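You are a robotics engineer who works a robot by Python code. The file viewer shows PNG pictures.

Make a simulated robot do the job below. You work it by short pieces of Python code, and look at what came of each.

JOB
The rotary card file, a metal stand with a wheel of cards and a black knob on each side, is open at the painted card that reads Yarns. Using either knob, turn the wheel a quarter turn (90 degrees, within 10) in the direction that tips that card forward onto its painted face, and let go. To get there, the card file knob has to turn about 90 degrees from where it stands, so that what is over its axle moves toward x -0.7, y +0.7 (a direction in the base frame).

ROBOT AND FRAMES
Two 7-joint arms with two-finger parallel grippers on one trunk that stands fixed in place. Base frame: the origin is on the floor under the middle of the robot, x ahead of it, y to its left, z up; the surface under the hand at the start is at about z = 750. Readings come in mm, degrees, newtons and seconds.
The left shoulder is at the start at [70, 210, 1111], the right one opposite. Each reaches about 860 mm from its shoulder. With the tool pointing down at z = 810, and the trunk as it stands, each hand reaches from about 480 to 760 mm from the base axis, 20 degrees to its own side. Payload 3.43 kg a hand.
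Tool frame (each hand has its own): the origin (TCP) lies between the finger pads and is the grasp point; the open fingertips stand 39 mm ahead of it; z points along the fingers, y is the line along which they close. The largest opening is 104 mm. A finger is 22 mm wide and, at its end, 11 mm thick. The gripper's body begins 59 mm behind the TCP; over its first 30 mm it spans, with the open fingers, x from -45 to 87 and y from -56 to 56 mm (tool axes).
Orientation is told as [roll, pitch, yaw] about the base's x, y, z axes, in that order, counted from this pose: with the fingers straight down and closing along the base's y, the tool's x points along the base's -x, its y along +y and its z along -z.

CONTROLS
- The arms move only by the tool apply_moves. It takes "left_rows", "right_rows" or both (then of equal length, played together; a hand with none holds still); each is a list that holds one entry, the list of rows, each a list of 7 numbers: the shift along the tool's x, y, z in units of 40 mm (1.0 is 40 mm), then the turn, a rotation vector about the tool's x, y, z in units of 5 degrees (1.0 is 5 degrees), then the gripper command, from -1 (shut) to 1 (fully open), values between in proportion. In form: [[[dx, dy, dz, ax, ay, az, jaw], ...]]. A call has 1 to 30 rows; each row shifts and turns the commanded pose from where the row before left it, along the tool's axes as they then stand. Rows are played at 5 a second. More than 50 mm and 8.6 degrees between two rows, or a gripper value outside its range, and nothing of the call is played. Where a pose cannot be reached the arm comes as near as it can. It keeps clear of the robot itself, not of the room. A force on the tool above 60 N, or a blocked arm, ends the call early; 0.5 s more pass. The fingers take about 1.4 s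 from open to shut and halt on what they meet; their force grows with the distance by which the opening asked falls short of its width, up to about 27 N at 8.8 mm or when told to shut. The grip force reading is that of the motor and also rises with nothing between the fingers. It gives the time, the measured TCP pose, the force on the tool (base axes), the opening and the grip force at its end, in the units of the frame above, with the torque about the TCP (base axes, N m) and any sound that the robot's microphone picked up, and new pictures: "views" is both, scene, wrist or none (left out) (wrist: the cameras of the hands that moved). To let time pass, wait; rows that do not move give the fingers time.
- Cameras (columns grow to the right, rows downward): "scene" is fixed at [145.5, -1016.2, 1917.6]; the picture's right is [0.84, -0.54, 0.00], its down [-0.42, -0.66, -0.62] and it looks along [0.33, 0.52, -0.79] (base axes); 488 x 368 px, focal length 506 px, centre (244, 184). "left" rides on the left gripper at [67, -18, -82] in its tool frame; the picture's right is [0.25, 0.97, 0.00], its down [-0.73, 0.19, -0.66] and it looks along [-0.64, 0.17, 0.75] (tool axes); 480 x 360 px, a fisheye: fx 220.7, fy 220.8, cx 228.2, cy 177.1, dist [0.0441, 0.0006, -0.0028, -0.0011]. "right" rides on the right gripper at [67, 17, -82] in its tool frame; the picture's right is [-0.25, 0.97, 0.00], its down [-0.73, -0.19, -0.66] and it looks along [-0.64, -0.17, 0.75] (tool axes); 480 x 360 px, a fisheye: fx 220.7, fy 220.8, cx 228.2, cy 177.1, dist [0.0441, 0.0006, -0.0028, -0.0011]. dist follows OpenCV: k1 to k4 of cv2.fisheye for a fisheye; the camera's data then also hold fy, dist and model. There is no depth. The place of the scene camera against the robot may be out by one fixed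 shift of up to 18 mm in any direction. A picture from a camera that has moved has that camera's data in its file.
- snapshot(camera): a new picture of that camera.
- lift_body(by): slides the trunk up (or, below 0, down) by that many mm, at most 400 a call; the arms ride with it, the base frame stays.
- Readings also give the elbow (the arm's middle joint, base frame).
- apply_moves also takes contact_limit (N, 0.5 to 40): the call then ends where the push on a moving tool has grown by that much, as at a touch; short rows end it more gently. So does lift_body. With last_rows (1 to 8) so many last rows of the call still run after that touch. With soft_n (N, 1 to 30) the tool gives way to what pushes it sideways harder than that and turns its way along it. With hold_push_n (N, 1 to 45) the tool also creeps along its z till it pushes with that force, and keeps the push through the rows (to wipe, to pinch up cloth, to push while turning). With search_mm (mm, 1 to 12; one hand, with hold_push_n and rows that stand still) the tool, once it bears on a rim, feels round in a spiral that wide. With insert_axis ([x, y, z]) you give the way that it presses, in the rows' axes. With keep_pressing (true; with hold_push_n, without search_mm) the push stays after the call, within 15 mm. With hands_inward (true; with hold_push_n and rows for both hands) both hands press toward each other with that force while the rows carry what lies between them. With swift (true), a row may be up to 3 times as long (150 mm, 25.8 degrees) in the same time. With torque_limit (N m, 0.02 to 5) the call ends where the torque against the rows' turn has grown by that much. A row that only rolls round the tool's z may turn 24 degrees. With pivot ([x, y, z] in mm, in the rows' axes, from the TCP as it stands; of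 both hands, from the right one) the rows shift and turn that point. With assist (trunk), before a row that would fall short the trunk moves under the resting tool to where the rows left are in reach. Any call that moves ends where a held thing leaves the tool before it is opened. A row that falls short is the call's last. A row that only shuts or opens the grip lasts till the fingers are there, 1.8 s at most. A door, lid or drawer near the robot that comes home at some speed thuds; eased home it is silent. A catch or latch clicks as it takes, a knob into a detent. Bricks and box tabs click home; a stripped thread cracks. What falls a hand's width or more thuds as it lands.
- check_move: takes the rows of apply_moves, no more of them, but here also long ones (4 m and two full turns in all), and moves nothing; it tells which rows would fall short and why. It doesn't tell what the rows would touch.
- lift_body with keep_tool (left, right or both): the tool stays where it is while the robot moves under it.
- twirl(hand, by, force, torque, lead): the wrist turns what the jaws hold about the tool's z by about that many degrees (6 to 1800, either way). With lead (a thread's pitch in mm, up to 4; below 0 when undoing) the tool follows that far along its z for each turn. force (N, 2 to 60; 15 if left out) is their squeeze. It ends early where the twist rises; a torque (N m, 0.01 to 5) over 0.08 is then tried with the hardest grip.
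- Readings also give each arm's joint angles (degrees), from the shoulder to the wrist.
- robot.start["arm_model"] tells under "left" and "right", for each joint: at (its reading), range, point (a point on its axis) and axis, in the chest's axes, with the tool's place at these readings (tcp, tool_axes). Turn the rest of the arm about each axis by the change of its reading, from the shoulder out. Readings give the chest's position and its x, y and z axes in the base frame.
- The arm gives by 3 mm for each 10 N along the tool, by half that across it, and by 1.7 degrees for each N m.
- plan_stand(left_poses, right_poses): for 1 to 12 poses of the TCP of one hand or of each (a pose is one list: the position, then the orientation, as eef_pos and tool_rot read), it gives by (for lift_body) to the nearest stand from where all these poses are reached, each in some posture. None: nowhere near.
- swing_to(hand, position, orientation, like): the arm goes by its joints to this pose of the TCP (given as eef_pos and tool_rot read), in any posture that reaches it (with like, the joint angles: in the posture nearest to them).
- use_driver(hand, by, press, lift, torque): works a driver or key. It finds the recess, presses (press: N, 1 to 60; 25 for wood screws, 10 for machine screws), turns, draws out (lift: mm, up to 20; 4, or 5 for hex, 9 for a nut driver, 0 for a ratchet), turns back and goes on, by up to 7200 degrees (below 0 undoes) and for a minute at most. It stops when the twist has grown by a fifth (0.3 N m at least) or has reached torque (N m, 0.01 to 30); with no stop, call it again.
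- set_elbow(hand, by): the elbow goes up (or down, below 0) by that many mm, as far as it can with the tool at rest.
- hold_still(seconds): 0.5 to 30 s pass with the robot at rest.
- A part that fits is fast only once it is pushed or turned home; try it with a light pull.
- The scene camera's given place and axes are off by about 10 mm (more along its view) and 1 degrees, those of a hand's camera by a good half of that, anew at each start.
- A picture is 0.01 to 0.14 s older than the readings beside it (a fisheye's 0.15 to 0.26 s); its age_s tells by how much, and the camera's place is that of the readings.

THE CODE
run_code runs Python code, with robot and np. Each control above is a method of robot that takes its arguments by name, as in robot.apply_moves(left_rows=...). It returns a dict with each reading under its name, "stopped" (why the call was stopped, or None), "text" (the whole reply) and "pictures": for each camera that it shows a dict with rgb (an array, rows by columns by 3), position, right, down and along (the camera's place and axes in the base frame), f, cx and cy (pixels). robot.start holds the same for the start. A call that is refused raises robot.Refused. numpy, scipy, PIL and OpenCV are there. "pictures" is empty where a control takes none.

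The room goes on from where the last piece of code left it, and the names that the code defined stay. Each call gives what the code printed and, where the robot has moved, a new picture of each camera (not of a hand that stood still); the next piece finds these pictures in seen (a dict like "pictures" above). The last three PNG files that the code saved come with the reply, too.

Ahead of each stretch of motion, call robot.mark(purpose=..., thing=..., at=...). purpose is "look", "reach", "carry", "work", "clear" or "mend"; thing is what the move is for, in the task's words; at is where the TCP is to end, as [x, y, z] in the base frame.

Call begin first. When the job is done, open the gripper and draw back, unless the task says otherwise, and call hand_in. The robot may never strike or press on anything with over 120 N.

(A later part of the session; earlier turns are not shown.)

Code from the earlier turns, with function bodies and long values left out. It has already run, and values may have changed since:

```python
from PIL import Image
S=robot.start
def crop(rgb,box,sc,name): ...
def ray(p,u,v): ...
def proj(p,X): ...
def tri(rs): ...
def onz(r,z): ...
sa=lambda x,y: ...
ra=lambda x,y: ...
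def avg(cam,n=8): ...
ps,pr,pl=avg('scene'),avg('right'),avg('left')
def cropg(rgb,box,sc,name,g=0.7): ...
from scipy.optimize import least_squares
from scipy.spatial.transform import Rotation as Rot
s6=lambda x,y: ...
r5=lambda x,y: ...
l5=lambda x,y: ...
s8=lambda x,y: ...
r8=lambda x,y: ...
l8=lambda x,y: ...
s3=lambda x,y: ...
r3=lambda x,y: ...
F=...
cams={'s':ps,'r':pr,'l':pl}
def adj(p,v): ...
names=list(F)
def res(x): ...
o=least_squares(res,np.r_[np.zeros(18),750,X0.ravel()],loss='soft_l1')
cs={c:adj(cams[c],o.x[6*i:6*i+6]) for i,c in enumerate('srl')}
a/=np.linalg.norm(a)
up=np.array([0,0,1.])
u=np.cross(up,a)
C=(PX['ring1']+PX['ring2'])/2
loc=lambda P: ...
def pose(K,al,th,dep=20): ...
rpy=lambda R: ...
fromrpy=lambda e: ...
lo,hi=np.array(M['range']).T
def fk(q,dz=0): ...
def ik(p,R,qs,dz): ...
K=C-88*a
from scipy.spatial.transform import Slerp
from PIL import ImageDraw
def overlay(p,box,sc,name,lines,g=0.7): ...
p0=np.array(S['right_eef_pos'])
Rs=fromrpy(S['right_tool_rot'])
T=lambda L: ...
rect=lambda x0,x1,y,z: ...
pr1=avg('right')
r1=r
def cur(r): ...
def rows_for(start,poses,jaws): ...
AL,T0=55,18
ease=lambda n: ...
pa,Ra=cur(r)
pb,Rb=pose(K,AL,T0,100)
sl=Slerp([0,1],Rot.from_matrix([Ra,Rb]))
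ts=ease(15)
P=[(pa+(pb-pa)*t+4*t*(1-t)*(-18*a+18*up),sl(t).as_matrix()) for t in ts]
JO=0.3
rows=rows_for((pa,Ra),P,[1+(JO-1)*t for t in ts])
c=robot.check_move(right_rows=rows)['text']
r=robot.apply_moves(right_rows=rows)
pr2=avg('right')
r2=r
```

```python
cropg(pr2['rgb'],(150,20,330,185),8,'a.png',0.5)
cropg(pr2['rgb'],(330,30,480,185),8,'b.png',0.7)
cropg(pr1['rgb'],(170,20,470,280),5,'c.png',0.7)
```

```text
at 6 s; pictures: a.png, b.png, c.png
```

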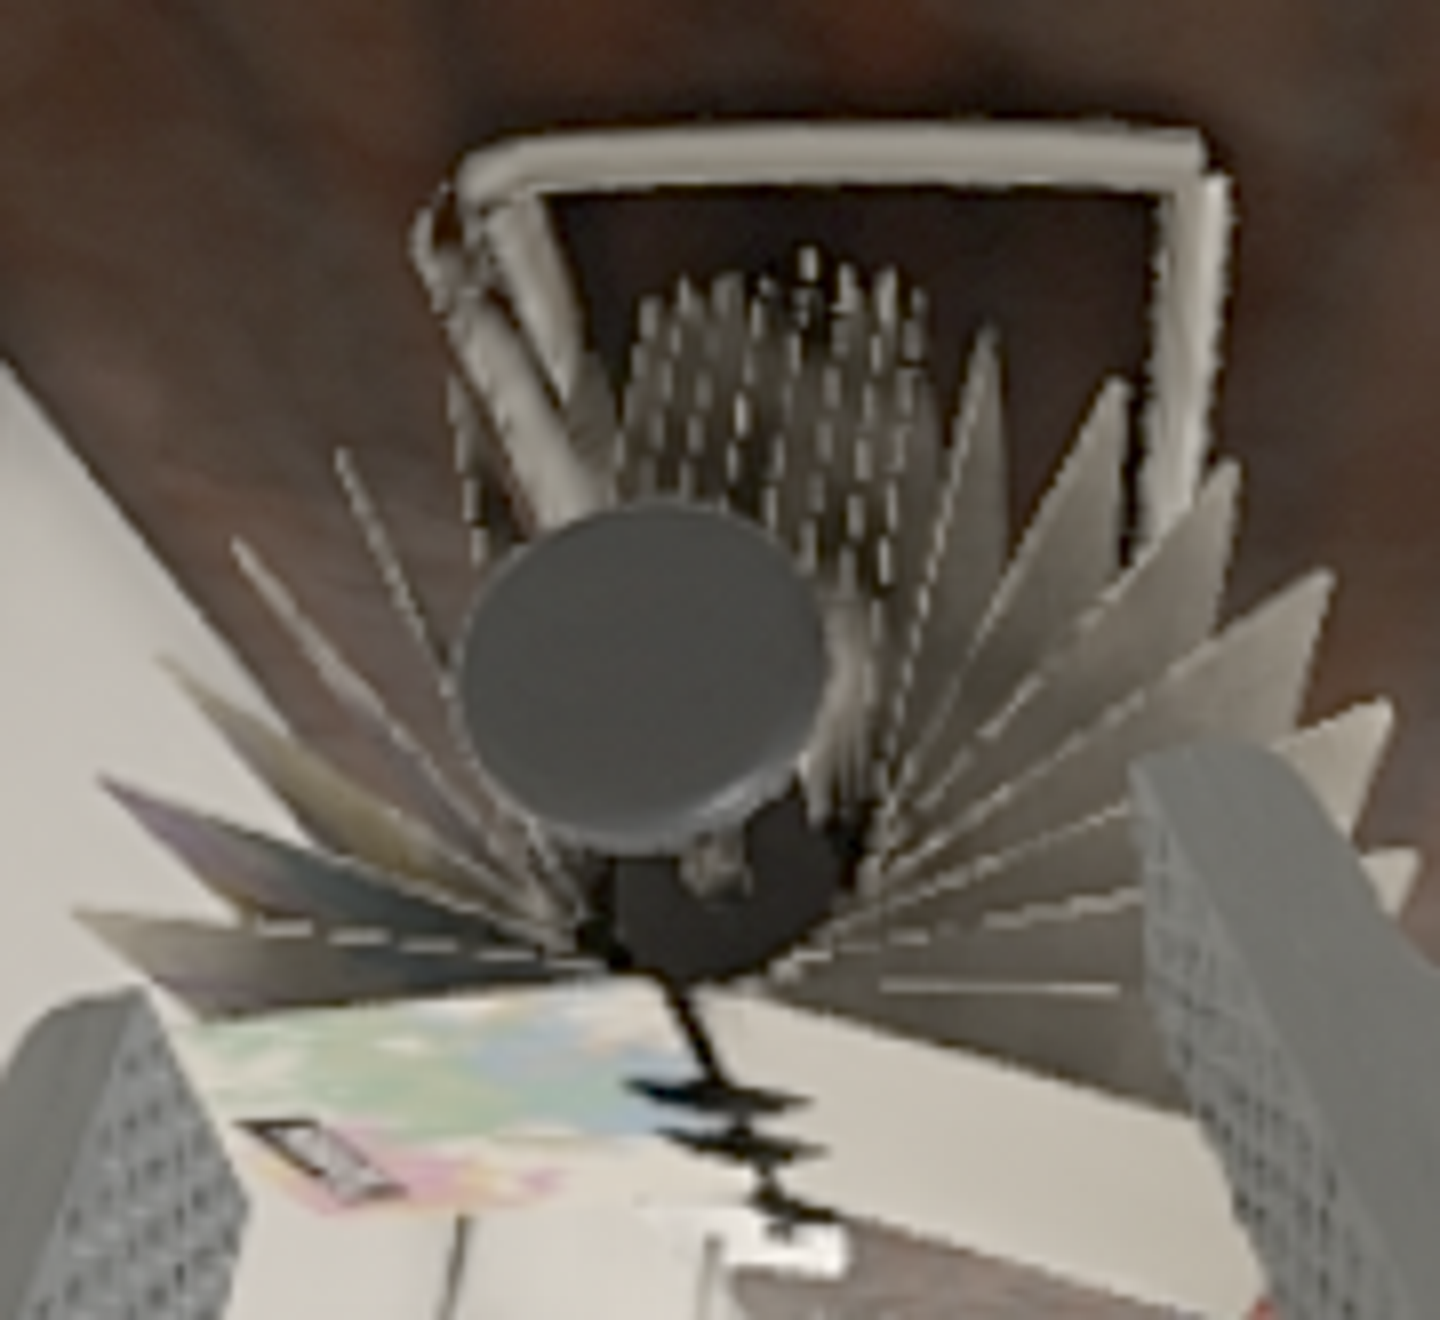

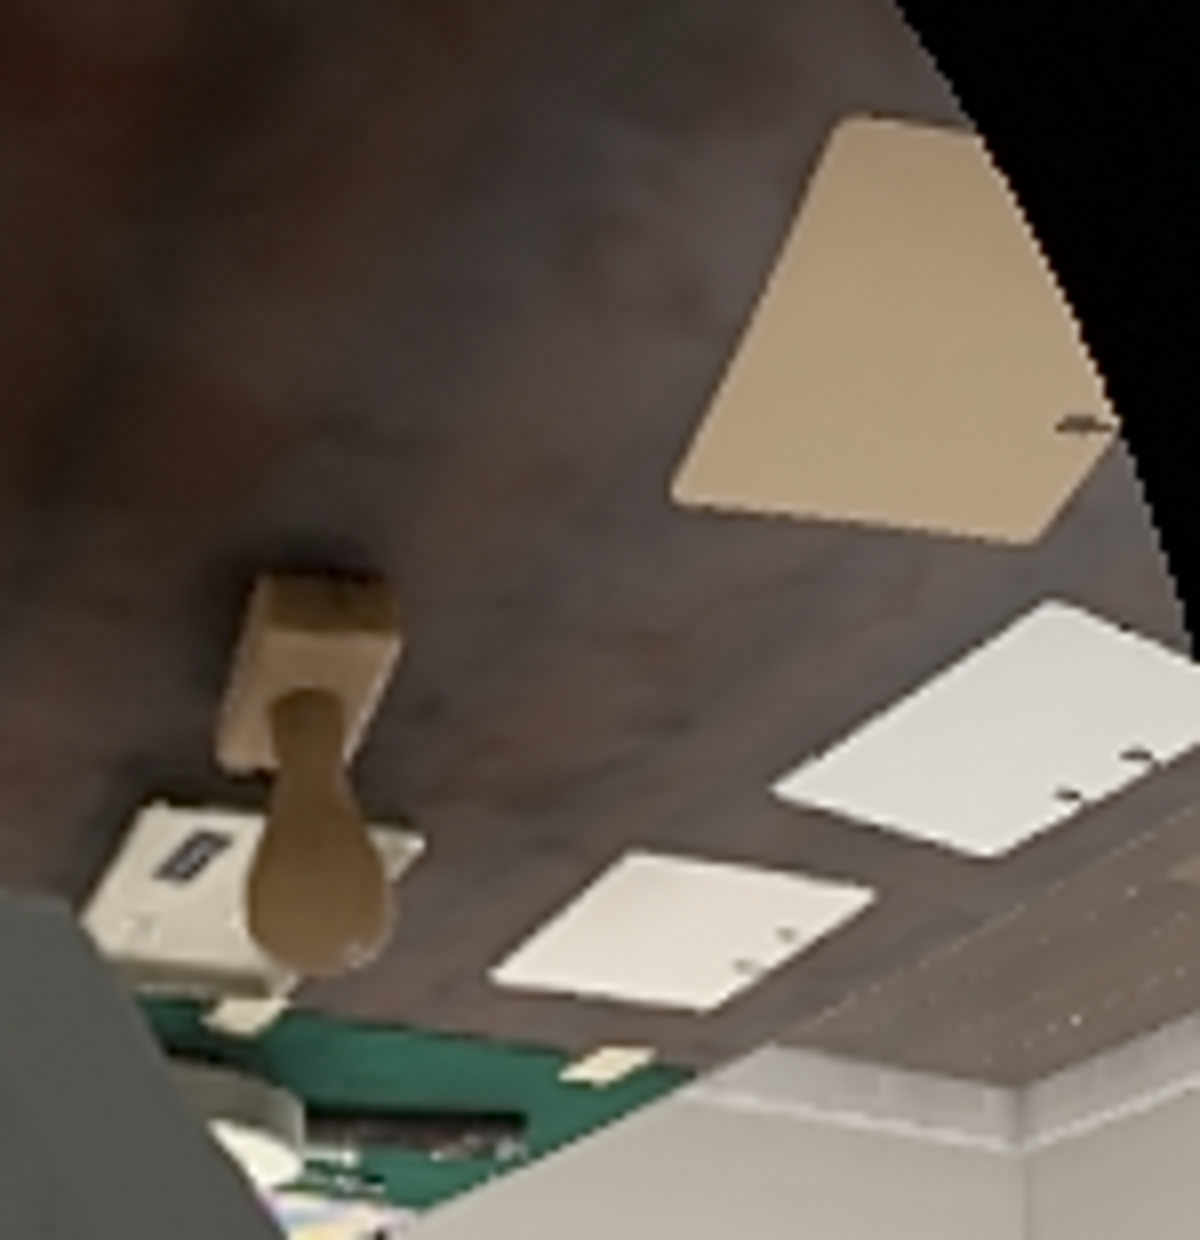

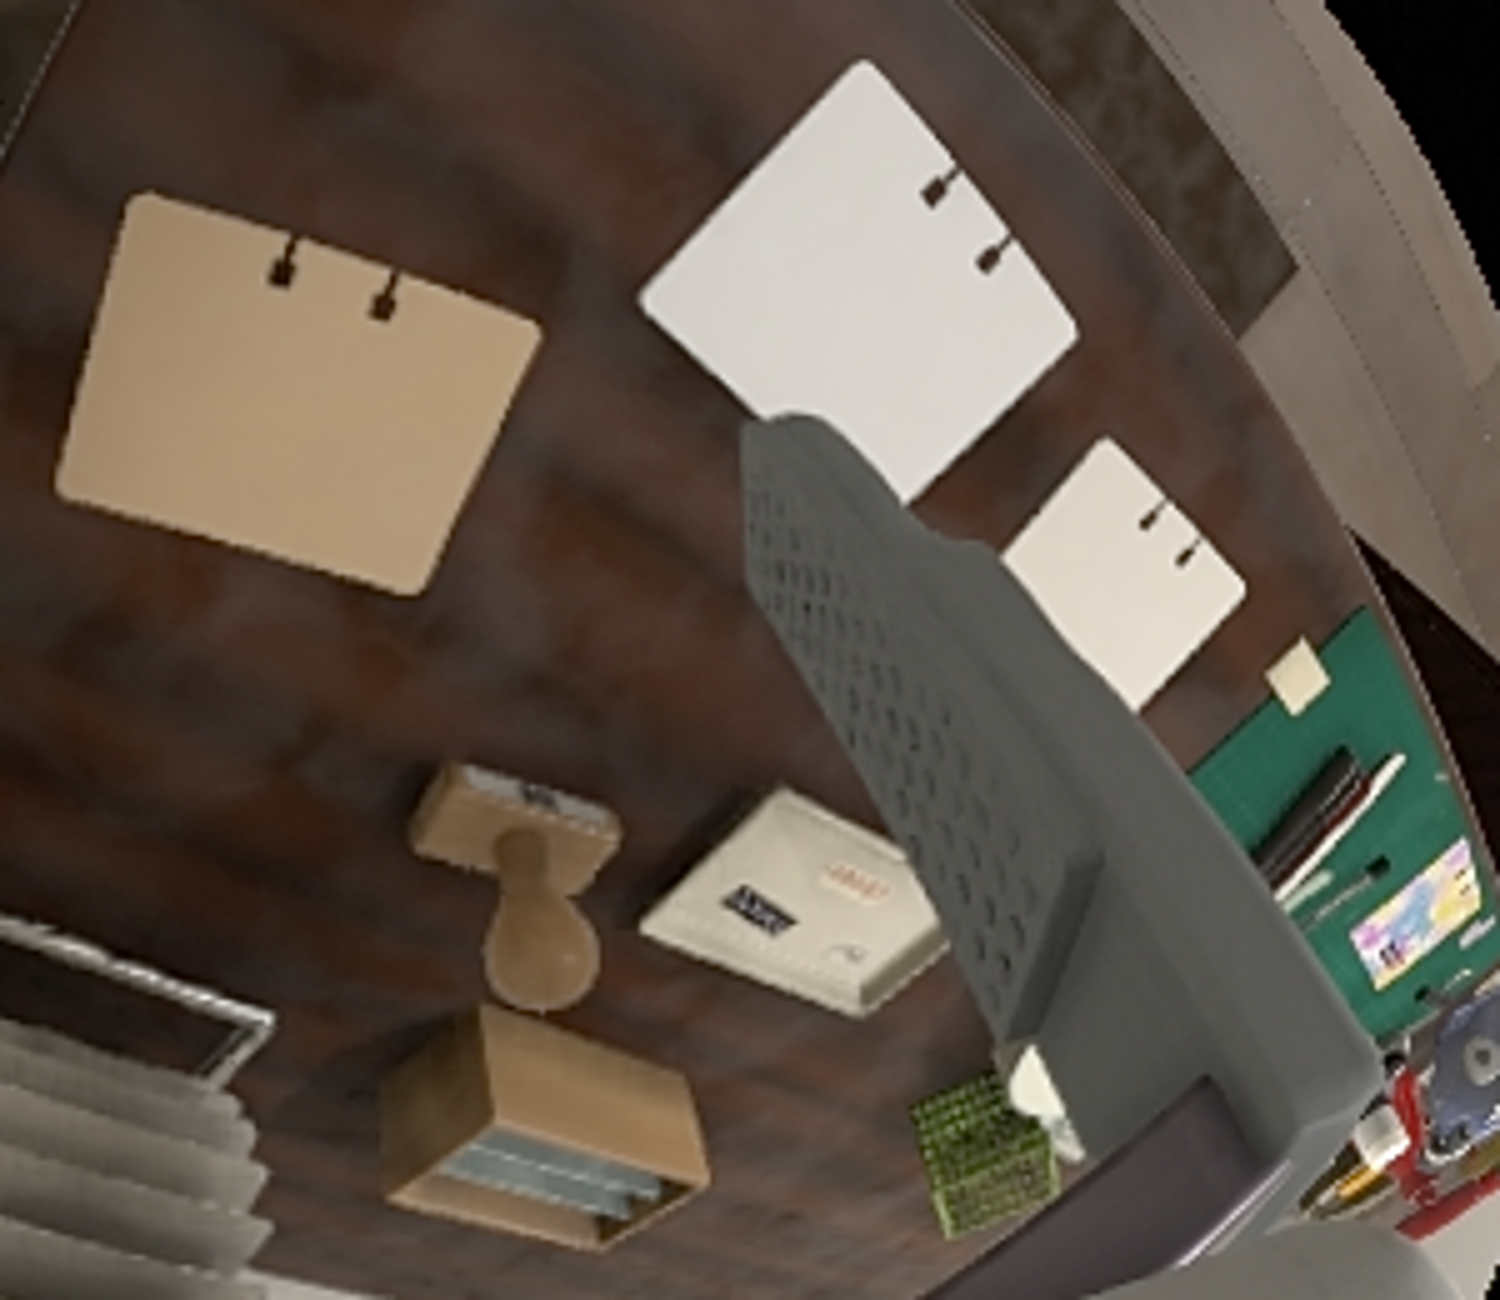

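```python
A2=lambda x,y:('r2',150+x/8-.5,20+y/8-.5)
B2=lambda x,y:('r2',330+x/8-.5,30+y/8-.5)
C1=lambda x,y:('r1',170+x/5-.5,20+y/5-.5)
D1=lambda x,y:('r1',90+x/8-.5,190+y/8-.5)
E2=lambda x,y:('r2',120+x/6-.5,100+y/6-.5)
G2=lambda x,y:('r2',x/3-.5,y/3-.5)
add={'tanh1':[C1(282,273)],'tanh2':[C1(383,306),B2(1078,424)],'tanc1':[C1(133,189)],'tanc2':[C1(546,324),B2(1034,547)],'tanc3':[C1(420,600),B2(667,501)],'tanc4':[C1(51,494),B2(842,113)],
'wh1':[C1(935,191),B2(1136,754)],'wh2':[C1(990,260),B2(1068,795)],'wc1':[C1(865,54)],'wc2':[C1(635,300),B2(1052,598)],'wc3':[B2(767,791)],'wc4':[C1(1082,333),B2(992,859)],
'ch1':[C1(1149,519),B2(787,934)],'ch2':[C1(1185,557),B2(744,966)],'cc1':[B2(630,851)],'cc2':[B2(484,981)],'cc3':[C1(1106,433),B2(880,890)],'cc4':[C1(1249,588),B2(708,1011)],
'tape1':[C1(1299,677),B2(607,1065)],'label':[C1(759,910),B2(193,857)],'stamp':[C1(542,953),B2(320,902)],'boxc1':[C1(385,1201)],'boxc2':[C1(603,1252)],'boxc3':[C1(711,1182)],
'farknob':[D1(1027,788)],'ring1':[D1(705,826),A2(745,1142)],'ring2':[D1(593,800),A2(720,1094)],'basenf':[D1(560,97),A2(1197,165)],'baseff':[D1(1068,275)],'cardfar':[A2(310,1214)],'blankfar':[D1(1060,820)],'blanknear':[D1(492,686)]}
F2={n:(F[n][0],F[n][1]+add.get(n,[])) for n in F}
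cams.update(r1=pr1,r2=pr2)
tool={'r':cur(S),'r1':cur(r1),'r2':cur(r2)}
# pad corners: (gap, obs at -y, obs at +y)
pads=[(103.8,r5(50,648),r5(921,447)),(103.8,r5(123,775),r5(922,605)),(69.1,A2(138,986),A2(1131,764)),(69.1,G2(396,755),G2(1030,657)),(69.1,G2(478,823),G2(1005,755))]
rim=[A2(*p) for p in[(670,499),(600,508),(530,542),(480,595),(455,680),(470,750),(510,808),(570,843),(630,853),(700,838),(760,800),(805,745),(830,665),(815,590),(780,543),(730,510)]]
def mk(x):
    d={'s':adj(ps,x[0:6]),'l':adj(pl,x[12:18])}
    for c in('r','r1','r2'): d[c]=adj(cams[c],x[6:12])
    return d
NP=len(pads)*2
def res(x):
    cs=mk(x); zt=x[18]; X=x[19+NP:].reshape(-1,3); r=[]
    for n,P in zip(names,X):
        w=0.9 if n in('ring1','ring2','basenf','baseff','farknob','cardfar','blankfar','blanknear') else 0.4
        for c,uu,v in F2[n][1]: r+=list((proj(cs[c],P)-[uu,v])/w)
        if F2[n][0]: r.append((P[2]-zt)/0.3)
    for (g,m,p),(px,pz) in zip(pads,x[19:19+NP].reshape(-1,2)):
        for s,(c,uu,v) in((-1,m),(1,p)):
            r+=list((proj(cs[c],tool[c][0]+tool[c][1]@[px,s*g/2,pz])-[uu,v])/1.0)
    r+=list(x[:3]/12)+list(x[3:6]/0.8)+list(x[6:9]/3.5)+list(x[9:12]/.5)+list(x[12:15]/3.5)+list(x[15:18]/.5)+[(zt-750.5)/3]
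    return np.array(r)
o2=least_squares(res,np.r_[o.x[:19],[11,39,-11,39,11,50,11,-15,-11,-15],o.x[19:]],loss='soft_l1')
print(o2.cost,o2.x[:19].round(2),o2.x[19:19+NP].reshape(-1,2))
PX=dict(zip(names,o2.x[19+NP:].reshape(-1,3))); cs=mk(o2.x)
for n in names[-9:]+names[:3]: print(n,loc(PX[n]),[ (proj(cs[c],PX[n])-[uu,v]).round(1).tolist() for c,uu,v in F2[n][1]])
def ona(rr,av):
    o_,d=rr; return o_+d*(av-(o_-C)@a)/(d@a)
for av in(-84,-88,-92):
    L=np.array([loc(ona(ray(cs['r2'],uu,v),av)) for _,uu,v in rim])[:,[0,2]]
    f=least_squares(lambda x:np.hypot(*(L-x[:2]).T)-x[2],[0,866,22]); print(av,f.x,f.fun.round(1))
X,e=tri([ray(cs['r2'],*A2(642,660)[1:]),ray(cs['s'],295+455/18-.5,240+585/18-.5)]); print('face',loc(X),e)
```

```text
45.08651754813562 [ 26.16   4.19  27.32  -1.09  -0.93  -0.43  -1.48  -1.38   9.71  -0.57
   0.26   0.13  -7.28   1.57   9.56  -0.78   0.36  -0.37 756.95] [[  8.4   35.37]
 [-12.74  35.8 ]
 [  8.13  29.19]
 [  7.98 -37.83]
 [-12.32 -37.49]]
farknob [ -1.62  95.53 868.03] [[-0.2, 0.3], [-0.1, -0.0], [0.2, 0.3], [0.0, 0.2]]
ring1 [ -2.63  20.68 891.65] [[0.5, 0.2], [-0.3, 0.4], [0.2, -0.4], [0.3, 0.1]]
ring2 [ -2.92  -3.83 891.62] [[0.3, -0.0], [-0.5, 0.4], [0.3, -0.5], [0.2, 0.1]]
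cardfar [-87.19  60.52 902.43] [[1.3, 0.3], [-0.4, 0.5], [1.7, -0.1]]
cardnear [-84.02 -40.81 902.58] [[0.0, -0.0], [-0.0, -0.0]]
blankfar [ 79.78  57.35 904.64] [[-0.0, -0.8], [0.4, 0.5], [-0.1, -0.2], [-0.7, -0.7]]
blanknear [ 79.2  -43.35 904.99] [[-0.3, 0.0], [-1.6, 0.5], [0.9, -0.3]]
basenf [ 54.97 -54.42 762.79] [[0.9, -0.5], [-0.3, 0.4], [-0.0, -0.3], [-0.0, -1.4], [0.1, 0.2]]
baseff [ 57.18  70.86 764.95] [[0.1, 0.3], [0.2, -0.2], [-0.1, -0.0]]
tanh1 [291.44 -61.04 756.97] [[0.2, -0.0], [0.0, 0.2], [0.0, -0.3]]
tanh2 [296.66 -36.88 756.91] [[0.2, 0.1], [-0.1, 0.5], [0.0, -0.2], [0.2, 0.1]]
tanc1 [291.78 -99.8  756.92] [[0.3, -0.5], [-0.0, -0.2], [-0.1, -0.0]]
-84 [ -2.33 870.08  20.67] [ 0.6  0.6  0.5  0.  -0.9 -1.2 -0.4  0.5  1.   0.9  0.3 -0.4 -0.9 -0.8
 -0.4  0.4]
-88 [ -1.14 872.45  20.14] [ 0.6  0.6  0.5  0.  -0.9 -1.1 -0.4  0.5  1.   0.9  0.2 -0.4 -0.8 -0.8
 -0.3  0.4]
-92 [  0.05 874.82  19.61] [ 0.6  0.6  0.5  0.  -0.9 -1.1 -0.3  0.5  1.   0.9  0.2 -0.4 -0.8 -0.8
 -0.3  0.4]
face [ -3.64 -81.62 867.73] [0.8, 0.8]
at 6 s; pictures: none, as the robot has not moved
```

```python
def fit(wp=1.0,tip=True,pp=0.0,freegap=False):
    def res(x):
        go=x[-1]; x=x[:-1]
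        cs=mk(x); zt=x[18]; X=x[19+NP:].reshape(-1,3); r=[]
        for n,P in zip(names,X):
            w=0.9 if n in('ring1','ring2','basenf','baseff','farknob','cardfar','blankfar','blanknear') else 0.3
            for c,uu,v in F2[n][1]: r+=list((proj(cs[c],P)-[uu+pp,v+pp])/w)
            if F2[n][0]: r.append((P[2]-zt)/0.3)
        for (g,m,p),(px,pz) in zip(pads,x[19:19+NP].reshape(-1,2)):
            for s,(c,uu,v) in((-1,m),(1,p)):
                r+=list((proj(cs[c],tool[c][0]+tool[c][1]@[px,s*(g+go)/2,pz])-[uu+pp,v+pp])*wp)
        if tip: r+=[(x[19]+x[21])/1.,(x[20]-39)/1.,(x[25]+x[27])/1.]
        r+=[go/(3 if freegap else .01)]
        r+=list(x[:3]/12)+list(x[3:6]/0.8)+list(x[6:9]/[3,3,5])+list(x[9:12]/.5)+list(x[12:15]/[3,3,5])+list(x[15:18]/.5)+[(zt-750.5)/4]
        return np.array(r)
    f=least_squares(res,np.r_[o2.x,0],x_scale='jac'); x=f.x[:-1]
    cs=mk(x); PX=dict(zip(names,x[19+NP:].reshape(-1,3)))
    X,e=tri([ray(cs['r2'],*(np.array(A2(642,660)[1:])+pp)),ray(cs['s'],295+455/18-.5+pp,240+585/18-.5+pp)])
    print(wp,tip,pp,freegap,'cost',round(f.cost,1),'cam',x[6:12],'zt',x[18].round(1),'pads',x[19:29].round(1),f.x[-1].round(1))
    print('   face',loc(X),e,'far',loc(PX['farknob']),'mid',loc((PX['ring1']+PX['ring2'])/2),'base',loc(PX['basenf']),loc(PX['baseff']))
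    return x,cs,PX
for k in[dict(wp=.01,tip=False),dict(wp=.01,tip=False,pp=.5),dict(),dict(pp=.5),dict(freegap=True),dict(freegap=True,pp=.5)]: out=fit(**k)
for c in tool: print(tool[c][1].T@(cams[c]['position']-tool[c][0]),tool[c][1].T@cams[c]['along'])
```

```text
0.01 False 0.0 False cost 70.7 cam [-0.86 -1.89 10.29 -0.6   0.26  0.08] zt 756.1 pads [  8.1  36.3 -13.1  36.8   7.7  30.4   7.7 -37.  -12.7 -36.6] 0.0
   face [ -3.28 -80.78 867.02] [0.8, 0.8] far [ -1.13  96.16 867.58] mid [ -2.38   9.13 891.1 ] base [ 55.21 -53.91 762.67] [ 57.55  71.41 764.52]
0.01 False 0.5 False cost 70.3 cam [-0.95 -2.15 10.3  -0.49  0.16  0.04] zt 756.0 pads [  8.3  36.4 -13.   37.    7.9  30.5   7.9 -36.8 -12.6 -36.4] 0.0
   face [ -3.37 -80.51 866.67] [0.7, 0.7] far [ -1.1   96.46 867.44] mid [ -2.44   9.41 890.9 ] base [ 55.15 -53.81 762.43] [ 57.54  71.61 764.3 ]
1.0 True 0.0 False cost 79.2 cam [-2.14 -3.72  9.74 -0.67  0.4   0.08] zt 754.2 pads [  9.8  37.7 -10.7  36.9   9.7  30.7   9.8 -36.4 -10.4 -36.2] -0.0
   face [ -4.12 -81.87 865.76] [0.8, 0.8] far [ -1.78  96.18 866.34] mid [ -3.1    8.58 889.78] base [ 54.58 -54.48 760.72] [ 57.16  71.41 762.72]
1.0 True 0.5 False cost 78.5 cam [-2.19 -3.83  9.75 -0.55  0.29  0.05] zt 754.2 pads [  9.9  37.8 -10.7  37.    9.8  30.8   9.9 -36.3 -10.4 -36.1] -0.0
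   face [ -4.16 -81.59 865.55] [0.7, 0.7] far [ -1.73  96.42 866.29] mid [ -3.13   8.84 889.69] base [ 54.55 -54.38 760.62] [ 57.18  71.57 762.63]
1.0 True 0.0 True cost 79.2 cam [-2.16 -3.68  9.88 -0.67  0.41  0.07] zt 754.2 pads [  9.8  37.7 -10.7  36.7   9.7  30.5   9.9 -36.4 -10.3 -36.2] -0.2
   face [ -4.14 -81.78 865.8 ] [0.8, 0.8] far [ -1.77  96.27 866.29] mid [ -3.1    8.68 889.76] base [ 54.55 -54.37 760.7 ] [ 57.16  71.49 762.69]
1.0 True 0.5 True cost 78.4 cam [-2.21 -3.81  9.82 -0.55  0.29  0.04] zt 754.2 pads [  9.8  37.7 -10.7  36.9   9.8  30.7   9.9 -36.3 -10.3 -36.1] -0.1
   face [ -4.17 -81.55 865.57] [0.7, 0.7] far [ -1.72  96.47 866.27] mid [ -3.13   8.9  889.68] base [ 54.54 -54.32 760.61] [ 57.17  71.61 762.62]
[ 68.06  16.76 -81.95] [-0.64 -0.17  0.75]
[ 66.61  15.61 -83.09] [-0.64 -0.17  0.75]
[ 67.61  17.08 -81.56] [-0.63 -0.16  0.75]
at 6 s; pictures: none, as the robot has not moved
```

```python
xf,cs,PX=fit()
a0,u0,C0=a.copy(),u.copy(),C.copy()
C=C0+8.8*a0-2.7*u0; C[2]=866.3
a=a0+0.016*u0; a/=np.linalg.norm(a); u=np.cross(up,a)
K=C-86*a; print(a,C,K)
circ=lambda av,R:[C+av*a+R*(np.cos(t)*up+np.sin(t)*u) for t in np.linspace(0,2*np.pi,40)]
model=lambda:[(circ(-90,21),'red'),(circ(-82,21),'lime'),(circ(90,21),'red'),(circ(82,21),'lime'),([C+t*a for t in np.linspace(-90,90,20)],'cyan'),([C-67*a+t*(-52*u-106*up) for t in np.linspace(0,1,10)],'yellow')]
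overlay(cs['r1'],(110,220,240,310),10,'a.png',model(),.5)
overlay(cs['s'],(295,195,355,295),12,'b.png',model(),.5)
overlay(cs['l'],(0,80,50,125),18,'c.png',model(),.5)
G=K-3*a
for al,t0 in[(55,16),(55,18),(55,20),(58,18)]:
    P=[pose(G,al,t0,17)]+[pose(G,al,t0+d,17) for d in range(10,101,10)]+[pose(G-30*a,al,t0+80,90)]
    print(al,t0,robot.check_move(right_rows=rows_for(cur(r),P,[0.3]*len(P)))['text'])
```

```text
1.0 True 0.0 False cost 79.2 cam [-2.14 -3.72  9.74 -0.67  0.4   0.08] zt 754.2 pads [  9.8  37.7 -10.7  36.9   9.7  30.7   9.8 -36.4 -10.4 -36.2] -0.0
   face [ -4.12 -81.87 865.76] [0.8, 0.8] far [ -1.78  96.18 866.34] mid [ -3.1    8.58 889.78] base [ 54.58 -54.48 760.72] [ 57.16  71.41 762.72]
[0.7  0.71 0.  ] [ 650.63 -593.36  866.3 ] [ 590.28 -654.63  866.3 ]
55 16 every row is in reach
55 18 right hand would fall short: row 10, 11, 12 (row 10: joint 1 at its end (1 is at the shoulder); short by 4.0 mm and 11.0 degrees; another posture of the arm reaches the last pose; with assist the robot looks for a place from which the rows are in reach)
55 20 right hand would fall short: row 9, 10, 11, 12 (row 9: joint 1 at its end (1 is at the shoulder); short by 1.0 mm and 3.0 degrees; another posture of the arm reaches the last pose; with assist the robot looks for a place from which the rows are in reach)
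58 18 every row is in reach
at 6 s; pictures: scene, a.png, b.png, c.png
```

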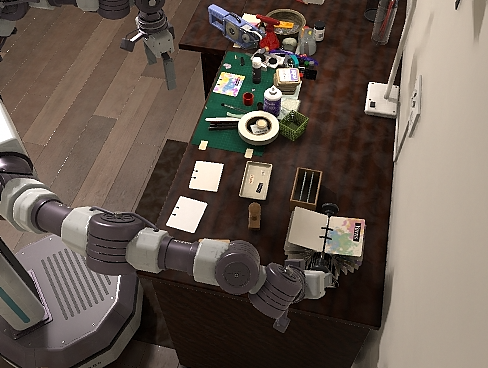

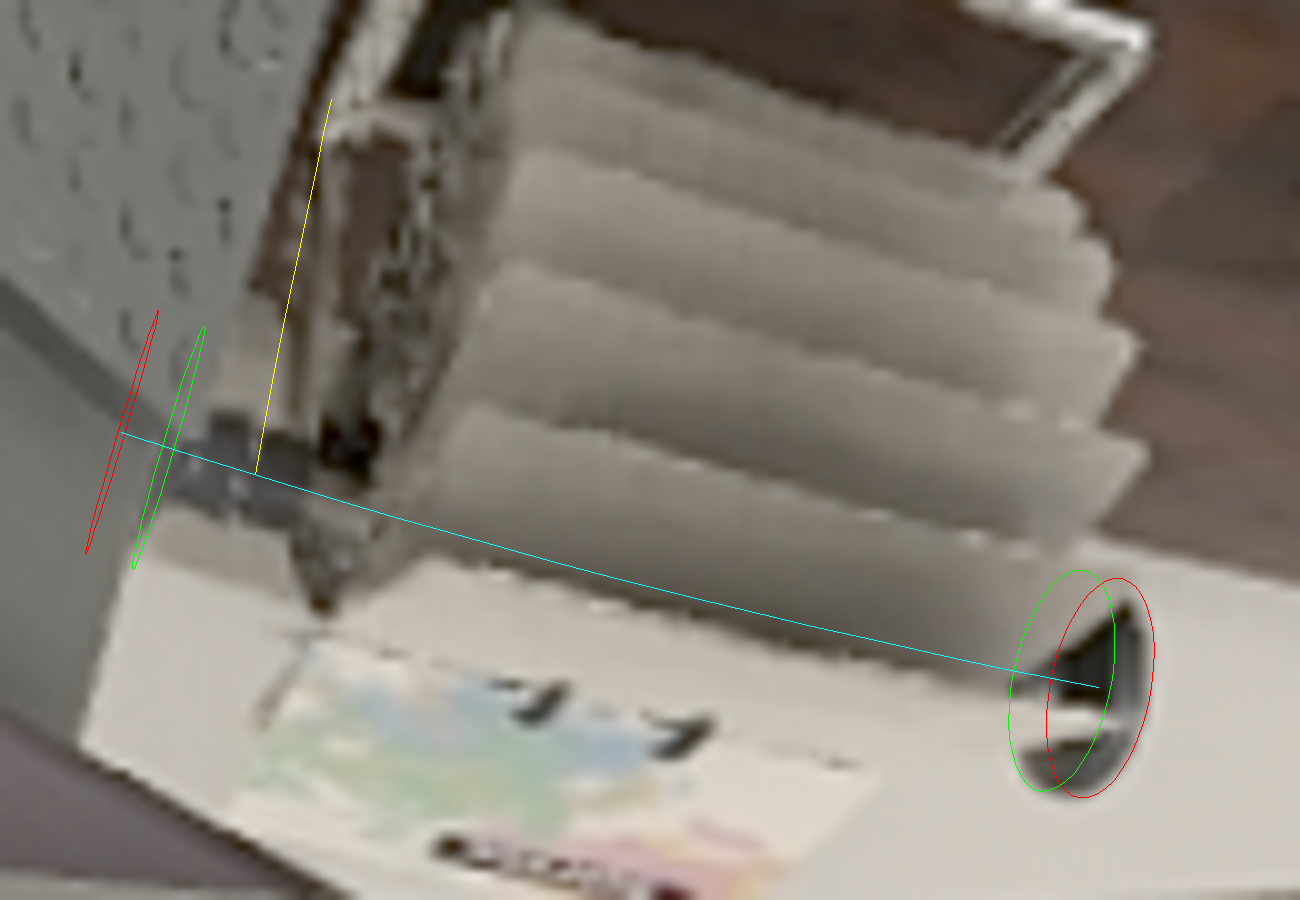

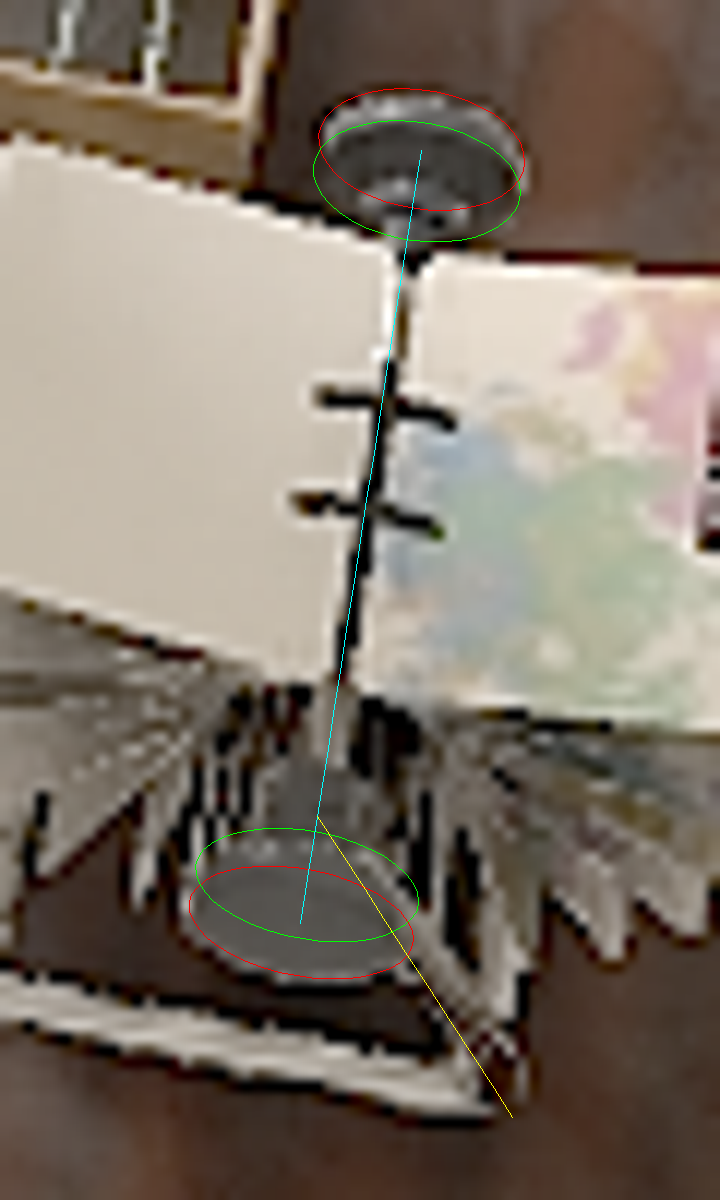

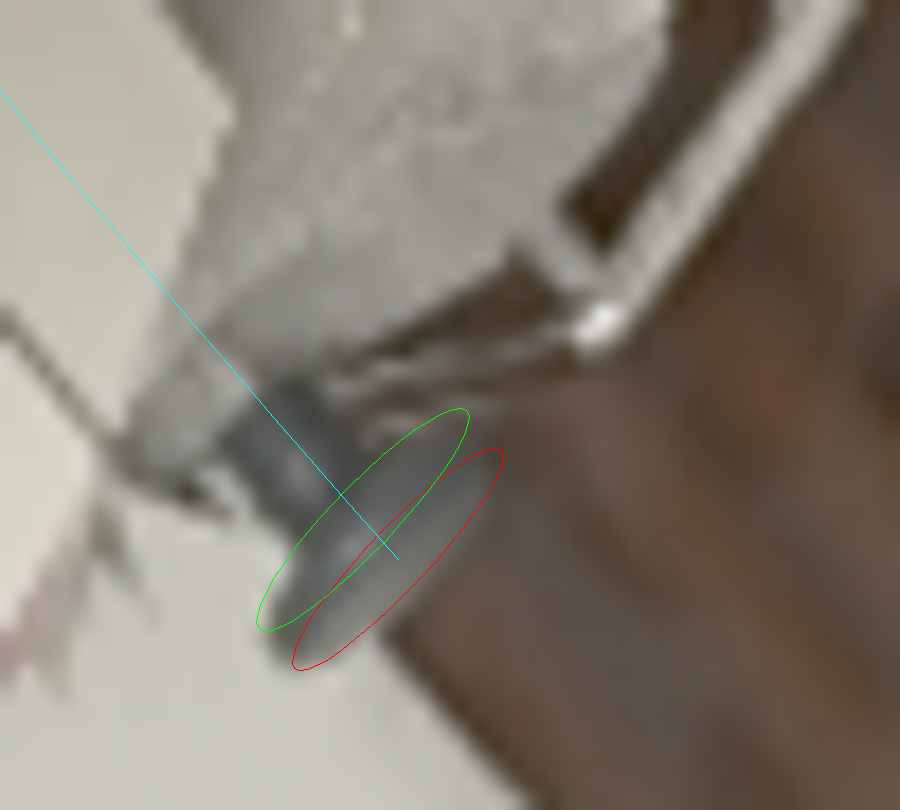

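```python
K=C-87*a; G=K-2*a
cmd=(pb,Rb)
for al in(52,55,58,60,63):
  for t0 in(12,14,16,18):
    out=[]
    for n in(14,22):
        P=[pose(G,al,t0,d) for d in(60,30,17)]+[pose(G,al,t0+92*t,17) for t in ease(n)]+[pose(G,al,t0+92,45),pose(G-15*a,al,t0+88,80),pose(G-30*a,al,t0+80,110)]
        out.append(robot.check_move(right_rows=rows_for(cmd,P,[0.3]*len(P)))['text'][:150])
    print(al,t0,out)
```

```text
52 12 ['right hand would fall short: row 1, 2, 3, 4, 15, 16, 17, 18 (row 1: joint 1 at its end (1 is at the shoulder); short by 4.0 mm and 1.0 degrees; anothe', 'right hand would fall short: row 1, 2, 3 (row 1: joint 1 at its end (1 is at the shoulder); short by 4.0 mm and 1.0 degrees; another posture of the ar']
52 14 ['right hand would fall short: row 3, 15, 16, 17, 18 (row 3: joint 1 at its end (1 is at the shoulder); short by 10.0 mm and 0.0 degrees; another postur', 'right hand would fall short: row 3 (row 3: joint 1 at its end (1 is at the shoulder); short by 10.0 mm and 0.0 degrees; another posture of the arm rea']
52 16 ['right hand would fall short: row 15, 16, 17, 18, 19 (row 15: joint 1 at its end (1 is at the shoulder); short by 3.0 mm and 8.0 degrees; another postu', 'right hand would fall short: row 21, 22 (row 21: joint 1 at its end (1 is at the shoulder); short by 1.0 mm and 4.0 degrees; another posture of the ar']
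52 18 ['right hand would fall short: row 14, 15, 16, 17, 18, 19 (row 14: joint 1 at its end (1 is at the shoulder); short by 2.0 mm and 5.0 degrees; another p', 'right hand would fall short: row 20, 21, 22 (row 20: joint 1 at its end (1 is at the shoulder); short by 3.0 mm and 3.0 degrees; another posture of th']
55 12 ['right hand would fall short: row 2, 3, 4, 15, 16, 17, 18 (row 2: joint 1 at its end (1 is at the shoulder); short by 20.0 mm and 0.0 degrees; another ', 'right hand would fall short: row 2, 3 (row 2: joint 1 at its end (1 is at the shoulder); short by 20.0 mm and 0.0 degrees; another posture of the arm ']
55 14 ['right hand would fall short: row 15, 16, 17, 18 (row 15: joint 1 at its end (1 is at the shoulder); short by 1.0 mm and 5.0 degrees; another posture o', 'right hand would fall short: row 22 (row 22: joint 1 at its end (1 is at the shoulder); short by 1.0 mm and 3.0 degrees; another posture of the arm re']
55 16 ['right hand would fall short: row 15, 16, 17, 18, 19 (row 15: joint 1 at its end (1 is at the shoulder); short by 1.0 mm and 7.0 degrees; another postu', 'right hand would fall short: row 21, 22 (row 21: joint 1 at its end (1 is at the shoulder); short by 1.0 mm and 4.0 degrees; another posture of the ar']
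55 18 ['right hand would fall short: row 14, 15, 16, 17, 18, 19 (row 14: joint 1 at its end (1 is at the shoulder); short by 1.0 mm and 4.0 degrees; another p', 'right hand would fall short: row 21, 22 (row 21: joint 1 at its end (1 is at the shoulder); short by 1.0 mm and 4.0 degrees; another posture of the ar']
58 12 ['right hand would fall short: row 3, 16, 17, 18 (row 3: joint 1 at its end (1 is at the shoulder); short by 12.0 mm and 0.0 degrees; another posture of', 'right hand would fall short: row 3 (row 3: joint 1 at its end (1 is at the shoulder); short by 12.0 mm and 0.0 degrees; another posture of the arm rea']
58 14 ['right hand would fall short: row 15, 16, 17, 18 (row 15: joint 1 at its end (1 is at the shoulder); short by 2.0 mm and 4.0 degrees; another posture o', 'right hand would fall short: row 22 (row 22: joint 1 at its end (1 is at the shoulder); short by 1.0 mm and 3.0 degrees; another posture of the arm re']
58 16 ['right hand would fall short: row 15, 16, 17, 18, 19 (row 15: joint 1 at its end (1 is at the shoulder); short by 3.0 mm and 6.0 degrees; another postu', 'right hand would fall short: row 21, 22 (row 21: joint 1 at its end (1 is at the shoulder); short by 1.0 mm and 3.0 degrees; another posture of the ar']
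58 18 ['right hand would fall short: row 15, 16, 17, 18, 19 (row 15: joint 1 at its end (1 is at the shoulder); short by 2.0 mm and 8.0 degrees; another postu', 'every row is in reach']
60 12 ['right hand would fall short: row 3, 16, 17, 18 (row 3: joint 1 at its end (1 is at the shoulder); short by 5.0 mm and 0.0 degrees; another posture of ', 'right hand would fall short: row 3 (row 3: joint 1 at its end (1 is at the shoulder); short by 5.0 mm and 0.0 degrees; another posture of the arm reac']
60 14 ['right hand would fall short: row 15, 16, 17, 18 (row 15: joint 1 at its end (1 is at the shoulder); short by 1.0 mm and 4.0 degrees; another posture o', 'right hand would fall short: row 22 (row 22: joint 1 at its end (1 is at the shoulder); short by 1.0 mm and 3.0 degrees; another posture of the arm re']
60 16 ['every row is in reach', 'right hand would fall short: row 21 (row 21: joint 1 at its end (1 is at the shoulder); short by 1.0 mm and 3.0 degrees; another posture of the arm re']
60 18 ['every row is in reach', 'right hand would fall short: row 21, 22 (row 21: joint 1 at its end (1 is at the shoulder); short by 1.0 mm and 4.0 degrees; another posture of the ar']
63 12 ['right hand would fall short: row 16, 17, 18 (row 16: joint 1 at its end (1 is at the shoulder); short by 2.0 mm and 5.0 degrees; another posture of th', 'right hand would fall short: row 23, 24, 25, 26 (row 23: joint 1 at its end (1 is at the shoulder); short by 2.0 mm and 4.0 degrees; another posture o']
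63 14 ['right hand would fall short: row 15, 16, 17, 18 (row 15: joint 1 at its end (1 is at the shoulder); short by 1.0 mm and 3.0 degrees; another posture o', 'right hand would fall short: row 22, 23, 24, 25, 26, 27 (row 22: joint 1 at its end (1 is at the shoulder); short by 2.0 mm and 4.0 degrees; another p']
63 16 ['right hand would fall short: row 15, 16, 17, 18, 19 (row 15: joint 1 at its end (1 is at the shoulder); short by 1.0 mm and 5.0 degrees; another postu', 'right hand would fall short: row 22 (row 22: joint 1 at its end (1 is at the shoulder); short by 1.0 mm and 3.0 degrees; another posture of the arm re']
63 18 ['right hand would fall short: row 15, 16, 17, 18, 19 (row 15: joint 1 at its end (1 is at the shoulder); short by 3.0 mm and 7.0 degrees; another postu', 'right hand would fall short: row 21, 22 (row 21: joint 1 at its end (1 is at the shoulder); short by 1.0 mm and 4.0 degrees; another posture of the ar']
at 6 s; pictures: scene
```

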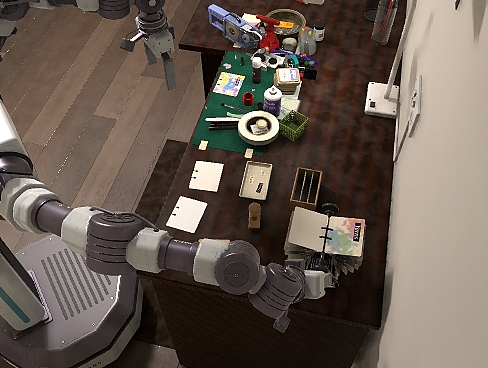

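```python
qn=np.array(r['right_joint angles'])
off=np.array(r['right_eef_pos'])-fk(qn,-110)[0]; print(off)
def jac(q,dz):
    P,Q,_=fk(q,dz); J=np.zeros((6,7))
    for i in range(7):
        d=np.zeros(7);d[i]=.01; P2,Q2,_=fk(q+d,dz)
        J[:,i]=np.r_[P2-P,3*np.degrees(Rot.from_matrix(Q2@Q.T).as_rotvec())]/.01
    return P,Q,J
def ln(p,R,q,dz,clip=True):
    q=q.copy()
    for _ in range(8):
        P,Q,J=jac(q,dz); e=np.r_[p-off-P,3*np.degrees(Rot.from_matrix(R@Q.T).as_rotvec())]
        if np.linalg.norm(e)<.05: break
        q+=J.T@np.linalg.solve(J@J.T+.01*np.eye(6),e)
        if clip: q=np.clip(q,lo,hi)
    return q,np.linalg.norm(e)
for dz in(-110,-170,-230):
    q=qn
    for d,f in((80,.25),(60,.5),(40,.75),(17,1)): q,e=ln(*pose(G,55,18,d),q,-110+(dz+110)*f)
    print(dz,'grasp',q.round(0))
    for d in range(5,96,5):
        q,e=ln(*pose(G,55,18+d,17),q,dz,False); pts=fk(q,dz)[2]
        if d%15==0: print(d,q.round(0),round(e,1),'elbow',loc(pts[3]).round(0),'j5',loc(pts[4]).round(0),'j6',loc(pts[5]).round(0))
```

```text
[-3.84  2.99  4.04]
-110 grasp [-59. 121.  20.  36. -17.  61.  61.]
15 [-42. 113.  16.  59. -18.  35.  50.] 0.0 elbow [ 370. -281. 1090.] j5 [ 156. -225. 1049.] j6 [  92. -213. 1011.]
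30 [-31. 104.  11.  73. -15.  16.  38.] 0.0 elbow [ 390. -326. 1066.] j5 [ 187. -241. 1018.] j6 [ 127. -213.  981.]
45 [-23.  95.   8.  81.  -7.   3.  23.] 0.0 elbow [ 405. -355. 1023.] j5 [ 211. -253.  970.] j6 [ 153. -213.  943.]
60 [-32.  94.   5.  83.  16.  -4.  14.] 0.0 elbow [ 405. -357. 1008.] j5 [ 226. -260.  913.] j6 [ 169. -213.  899.]
75 [-64. 102.  13.  76.  49. -12.  14.] 0.0 elbow [ 378. -319. 1010.] j5 [ 224. -268.  854.] j6 [ 172. -213.  853.]
90 [-92. 111.  21.  59.  73. -23.  14.] 0.0 elbow [ 356. -272.  969.] j5 [ 205. -276.  802.] j6 [ 164. -213.  808.]
-170 grasp [-55. 125.  16.  30. -19.  69.  62.]
15 [-35. 116.  13.  57. -24.  40.  50.] 0.0 elbow [ 377. -274. 1059.] j5 [ 159. -220. 1046.] j6 [  92. -213. 1011.]
30 [-22. 108.   9.  72. -21.  19.  39.] 0.0 elbow [ 396. -324. 1035.] j5 [ 189. -238. 1016.] j6 [ 127. -213.  981.]
45 [ -7.  98.   1.  81. -16.   4.  24.] 0.0 elbow [ 410. -358.  985.] j5 [ 212. -252.  970.] j6 [ 153. -213.  943.]
60 [ 11.  95. -25.  86.   4.  -3.  13.] 0.0 elbow [ 416. -369.  963.] j5 [ 227. -259.  912.] j6 [ 169. -213.  899.]
75 [  9.  90. -30.  84.  23.  -4.   0.] 0.0 elbow [ 413. -366.  929.] j5 [ 231. -261.  850.] j6 [ 172. -213.  853.]
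90 [ 11.  80. -30.  77.  35.   3. -15.] 0.0 elbow [ 410. -352.  870.] j5 [ 225. -253.  789.] j6 [ 164. -213.  807.]
-230 grasp [-58. 129.  14.  15. -13.  82.  71.]
15 [-37. 120.  25.  47. -41.  45.  39.] 0.0 elbow [ 375. -254. 1016.] j5 [ 157. -210. 1049.] j6 [  92. -213. 1011.]
30 [-24. 108.  26.  67. -38.  21.  32.] 0.0 elbow [ 395. -318.  982.] j5 [ 189. -235. 1018.] j6 [ 127. -213.  981.]
45 [-15.  97.  25.  79. -32.   5.  19.] 0.0 elbow [ 407. -355.  927.] j5 [ 212. -251.  971.] j6 [ 153. -213.  943.]
60 [-11.  85.  25.  85. -24.  -4.   2.] 0.0 elbow [ 416. -369.  860.] j5 [ 226. -261.  911.] j6 [ 169. -213.  899.]
75 [-11.  79.  21.  87.  -6.  -4. -14.] 0.0 elbow [ 425. -371.  818.] j5 [ 231. -260.  849.] j6 [ 172. -213.  853.]
90 [ -3.  74.   8.  83.  11.   4. -27.] 0.0 elbow [ 424. -359.  785.] j5 [ 226. -252.  790.] j6 [ 164. -213.  807.]
at 6 s; pictures: none, as the robot has not moved
```

```python
for dz in(-140,-150,-160,-170):
  for al,t0 in((55,18),(56,20)):
    q=qn; pa=pb+[0,0,dz+110]; pg,Rg=pose(G,al,t0,17)
    for f in(.25,.5,.75,1): q,e=ln(pa+(pg-pa)*f,Rg,q,dz)
    print(dz,al,t0,'grasp',q.round(0))
    for d in range(5,96,5):
        q,e=ln(*pose(G,al,t0+d,17),q,dz,False); pts=fk(q,dz)[2]
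        if d in(60,90): print(d,q.round(0),round(e,1),'elbow',loc(pts[3]).round(0),'j5',loc(pts[4]).round(0),'j6',loc(pts[5]).round(0))
for xy in[(620,0),(430,425)]: print('edge',loc(onz(ray(cs['r'],*r3(*xy)[1:]),754)))
print(loc(onz(ray(cs['r2'],*G2(322,28)[1:]),754)))
```

```text
-140 55 18 grasp [-56. 123.  18.  34. -18.  64.  62.]
60 [  2.  93. -20.  85.   8.  -3.  12.] 0.0 elbow [ 413. -367.  979.] j5 [ 227. -259.  912.] j6 [ 169. -213.  899.]
90 [  7.  74. -23.  75.  33.   7. -20.] 0.0 elbow [ 416. -346.  868.] j5 [ 228. -248.  790.] j6 [ 164. -213.  807.]
-140 56 20 grasp [-53. 122.  16.  39. -20.  59.  59.]
60 [ -2.  93. -18.  85.  11.  -5.  11.] 0.0 elbow [ 413. -366.  979.] j5 [ 229. -257.  905.] j6 [ 172. -210.  893.]
90 [  7.  72. -20.  74.  33.   8. -24.] 0.0 elbow [ 418. -342.  855.] j5 [ 229. -243.  782.] j6 [ 164. -209.  801.]
-150 55 18 grasp [-56. 124.  17.  33. -19.  66.  62.]
60 [  4.  94. -22.  85.   7.  -3.  13.] 0.0 elbow [ 414. -367.  976.] j5 [ 227. -259.  912.] j6 [ 169. -213.  899.]
90 [  8.  76. -25.  76.  33.   6. -19.] 0.0 elbow [ 414. -348.  868.] j5 [ 227. -250.  789.] j6 [ 164. -213.  807.]
-150 56 20 grasp [-52. 123.  16.  38. -21.  61.  60.]
60 [  3.  94. -22.  86.  10.  -5.  12.] 0.0 elbow [ 414. -367.  974.] j5 [ 229. -257.  905.] j6 [ 172. -210.  893.]
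90 [  8.  74. -24.  75.  35.   6. -21.] 0.0 elbow [ 415. -344.  858.] j5 [ 228. -245.  781.] j6 [ 164. -209.  801.]
-160 55 18 grasp [-55. 124.  17.  32. -19.  67.  62.]
60 [  7.  95. -23.  85.   6.  -3.  13.] 0.0 elbow [ 415. -368.  971.] j5 [ 227. -259.  912.] j6 [ 169. -213.  899.]
90 [  9.  78. -27.  77.  34.   5. -17.] 0.0 elbow [ 412. -350.  869.] j5 [ 226. -251.  789.] j6 [ 164. -213.  807.]
-160 56 20 grasp [-51. 124.  15.  37. -21.  62.  60.]
60 [  6.  94. -24.  86.   9.  -5.  12.] 0.0 elbow [ 415. -368.  970.] j5 [ 229. -257.  905.] j6 [ 172. -210.  893.]
90 [  9.  76. -26.  76.  35.   5. -20.] 0.0 elbow [ 412. -347.  859.] j5 [ 227. -247.  780.] j6 [ 164. -209.  801.]
-170 55 18 grasp [-55. 125.  16.  30. -19.  69.  62.]
60 [ 11.  95. -25.  86.   4.  -3.  13.] 0.0 elbow [ 416. -369.  963.] j5 [ 227. -259.  912.] j6 [ 169. -213.  899.]
90 [ 11.  80. -30.  77.  35.   3. -15.] 0.0 elbow [ 410. -352.  870.] j5 [ 225. -253.  789.] j6 [ 164. -213.  807.]
-170 56 20 grasp [-51. 124.  15.  36. -21.  63.  60.]
60 [  8.  95. -25.  87.   7.  -5.  13.] 0.0 elbow [ 416. -369.  964.] j5 [ 230. -257.  905.] j6 [ 172. -210.  893.]
90 [ 10.  78. -28.  77.  36.   4. -18.] 0.0 elbow [ 411. -349.  859.] j5 [ 226. -248.  780.] j6 [ 164. -210.  801.]
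edge [ 360.83 -135.64  754.  ]
edge [  75.71 -132.71  754.  ]
[-157.95 -138.21  754.  ]
at 6 s; pictures: none, as the robot has not moved
```

```python
robot.mark(purpose="reach",thing="card file knob",at=[float(x) for x in pb+[0,0,-48]])
r=robot.lift_body(by=-48); print(r['text']); r3_=r
pr3=avg('right'); c3=adj(pr3,xf[6:12])
overlay(c3,(140,20,330,200),7,'a.png',model(),.5)
for al in(55,58):
  for t0 in(16,18,20):
    out=[]
    for n in(14,22):
        P=[pose(G,al,t0,17)]+[pose(G,al,t0+92*t,17) for t in ease(n)]+[pose(G,al,t0+92,45),pose(G-15*a,al,t0+88,80),pose(G-30*a,al,t0+80,110)]
        out.append(robot.check_move(right_rows=rows_for(cur(r),P,[0.3]*len(P)))['text'][:150])
    print(al,t0,out)
```

```text
time: 7.1
left_eef_pos: [508.6, -53.0, 1025.5]
left_tool_rot: [-0.1, -0.1, 0.0]
left_wrist_force: [0.7, -0.5, -0.6]
left_ft_torque: [-0.04, 0.01, 0.02]
left_finger_gap: 103.9
left_finger_force: 0.1
left_joint angles: [150.5, -16.6, -146.6, 64.2, -26.3, 81.8, -169.3]
left_elbow: [257.4, 89.1, 1235.2]
right_eef_pos: [523.7, -683.5, 894.6]
right_tool_rot: [-21.6, -33.0, 56.8]
right_wrist_force: [0.1, 0.1, 0.5]
right_ft_torque: [0.01, -0.02, 0.01]
right_finger_gap: 69.1
right_finger_force: 0.1
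right_joint angles: [-40.3, 120.2, 6.1, 40.3, -25.4, 65.5, 55.0]
right_elbow: [207.9, -516.8, 1071.3]
trunk travel left (down, up): [-447.0, 493.0]
chest position: [-2.2, 3.4, 952.7]
chest axes: [[1.0, 0.0, 0.0031], [0.0, 1.0, -0.0032], [-0.0031, 0.0032, 1.0]]
55 16 ['every row is in reach', 'every row is in reach']
55 18 ['every row is in reach', 'every row is in reach']
55 20 ['every row is in reach', 'every row is in reach']
58 16 ['every row is in reach', 'every row is in reach']
58 18 ['every row is in reach', 'every row is in reach']
58 20 ['every row is in reach', 'every row is in reach']
at 7 s; pictures: scene, right, left, a.png
```

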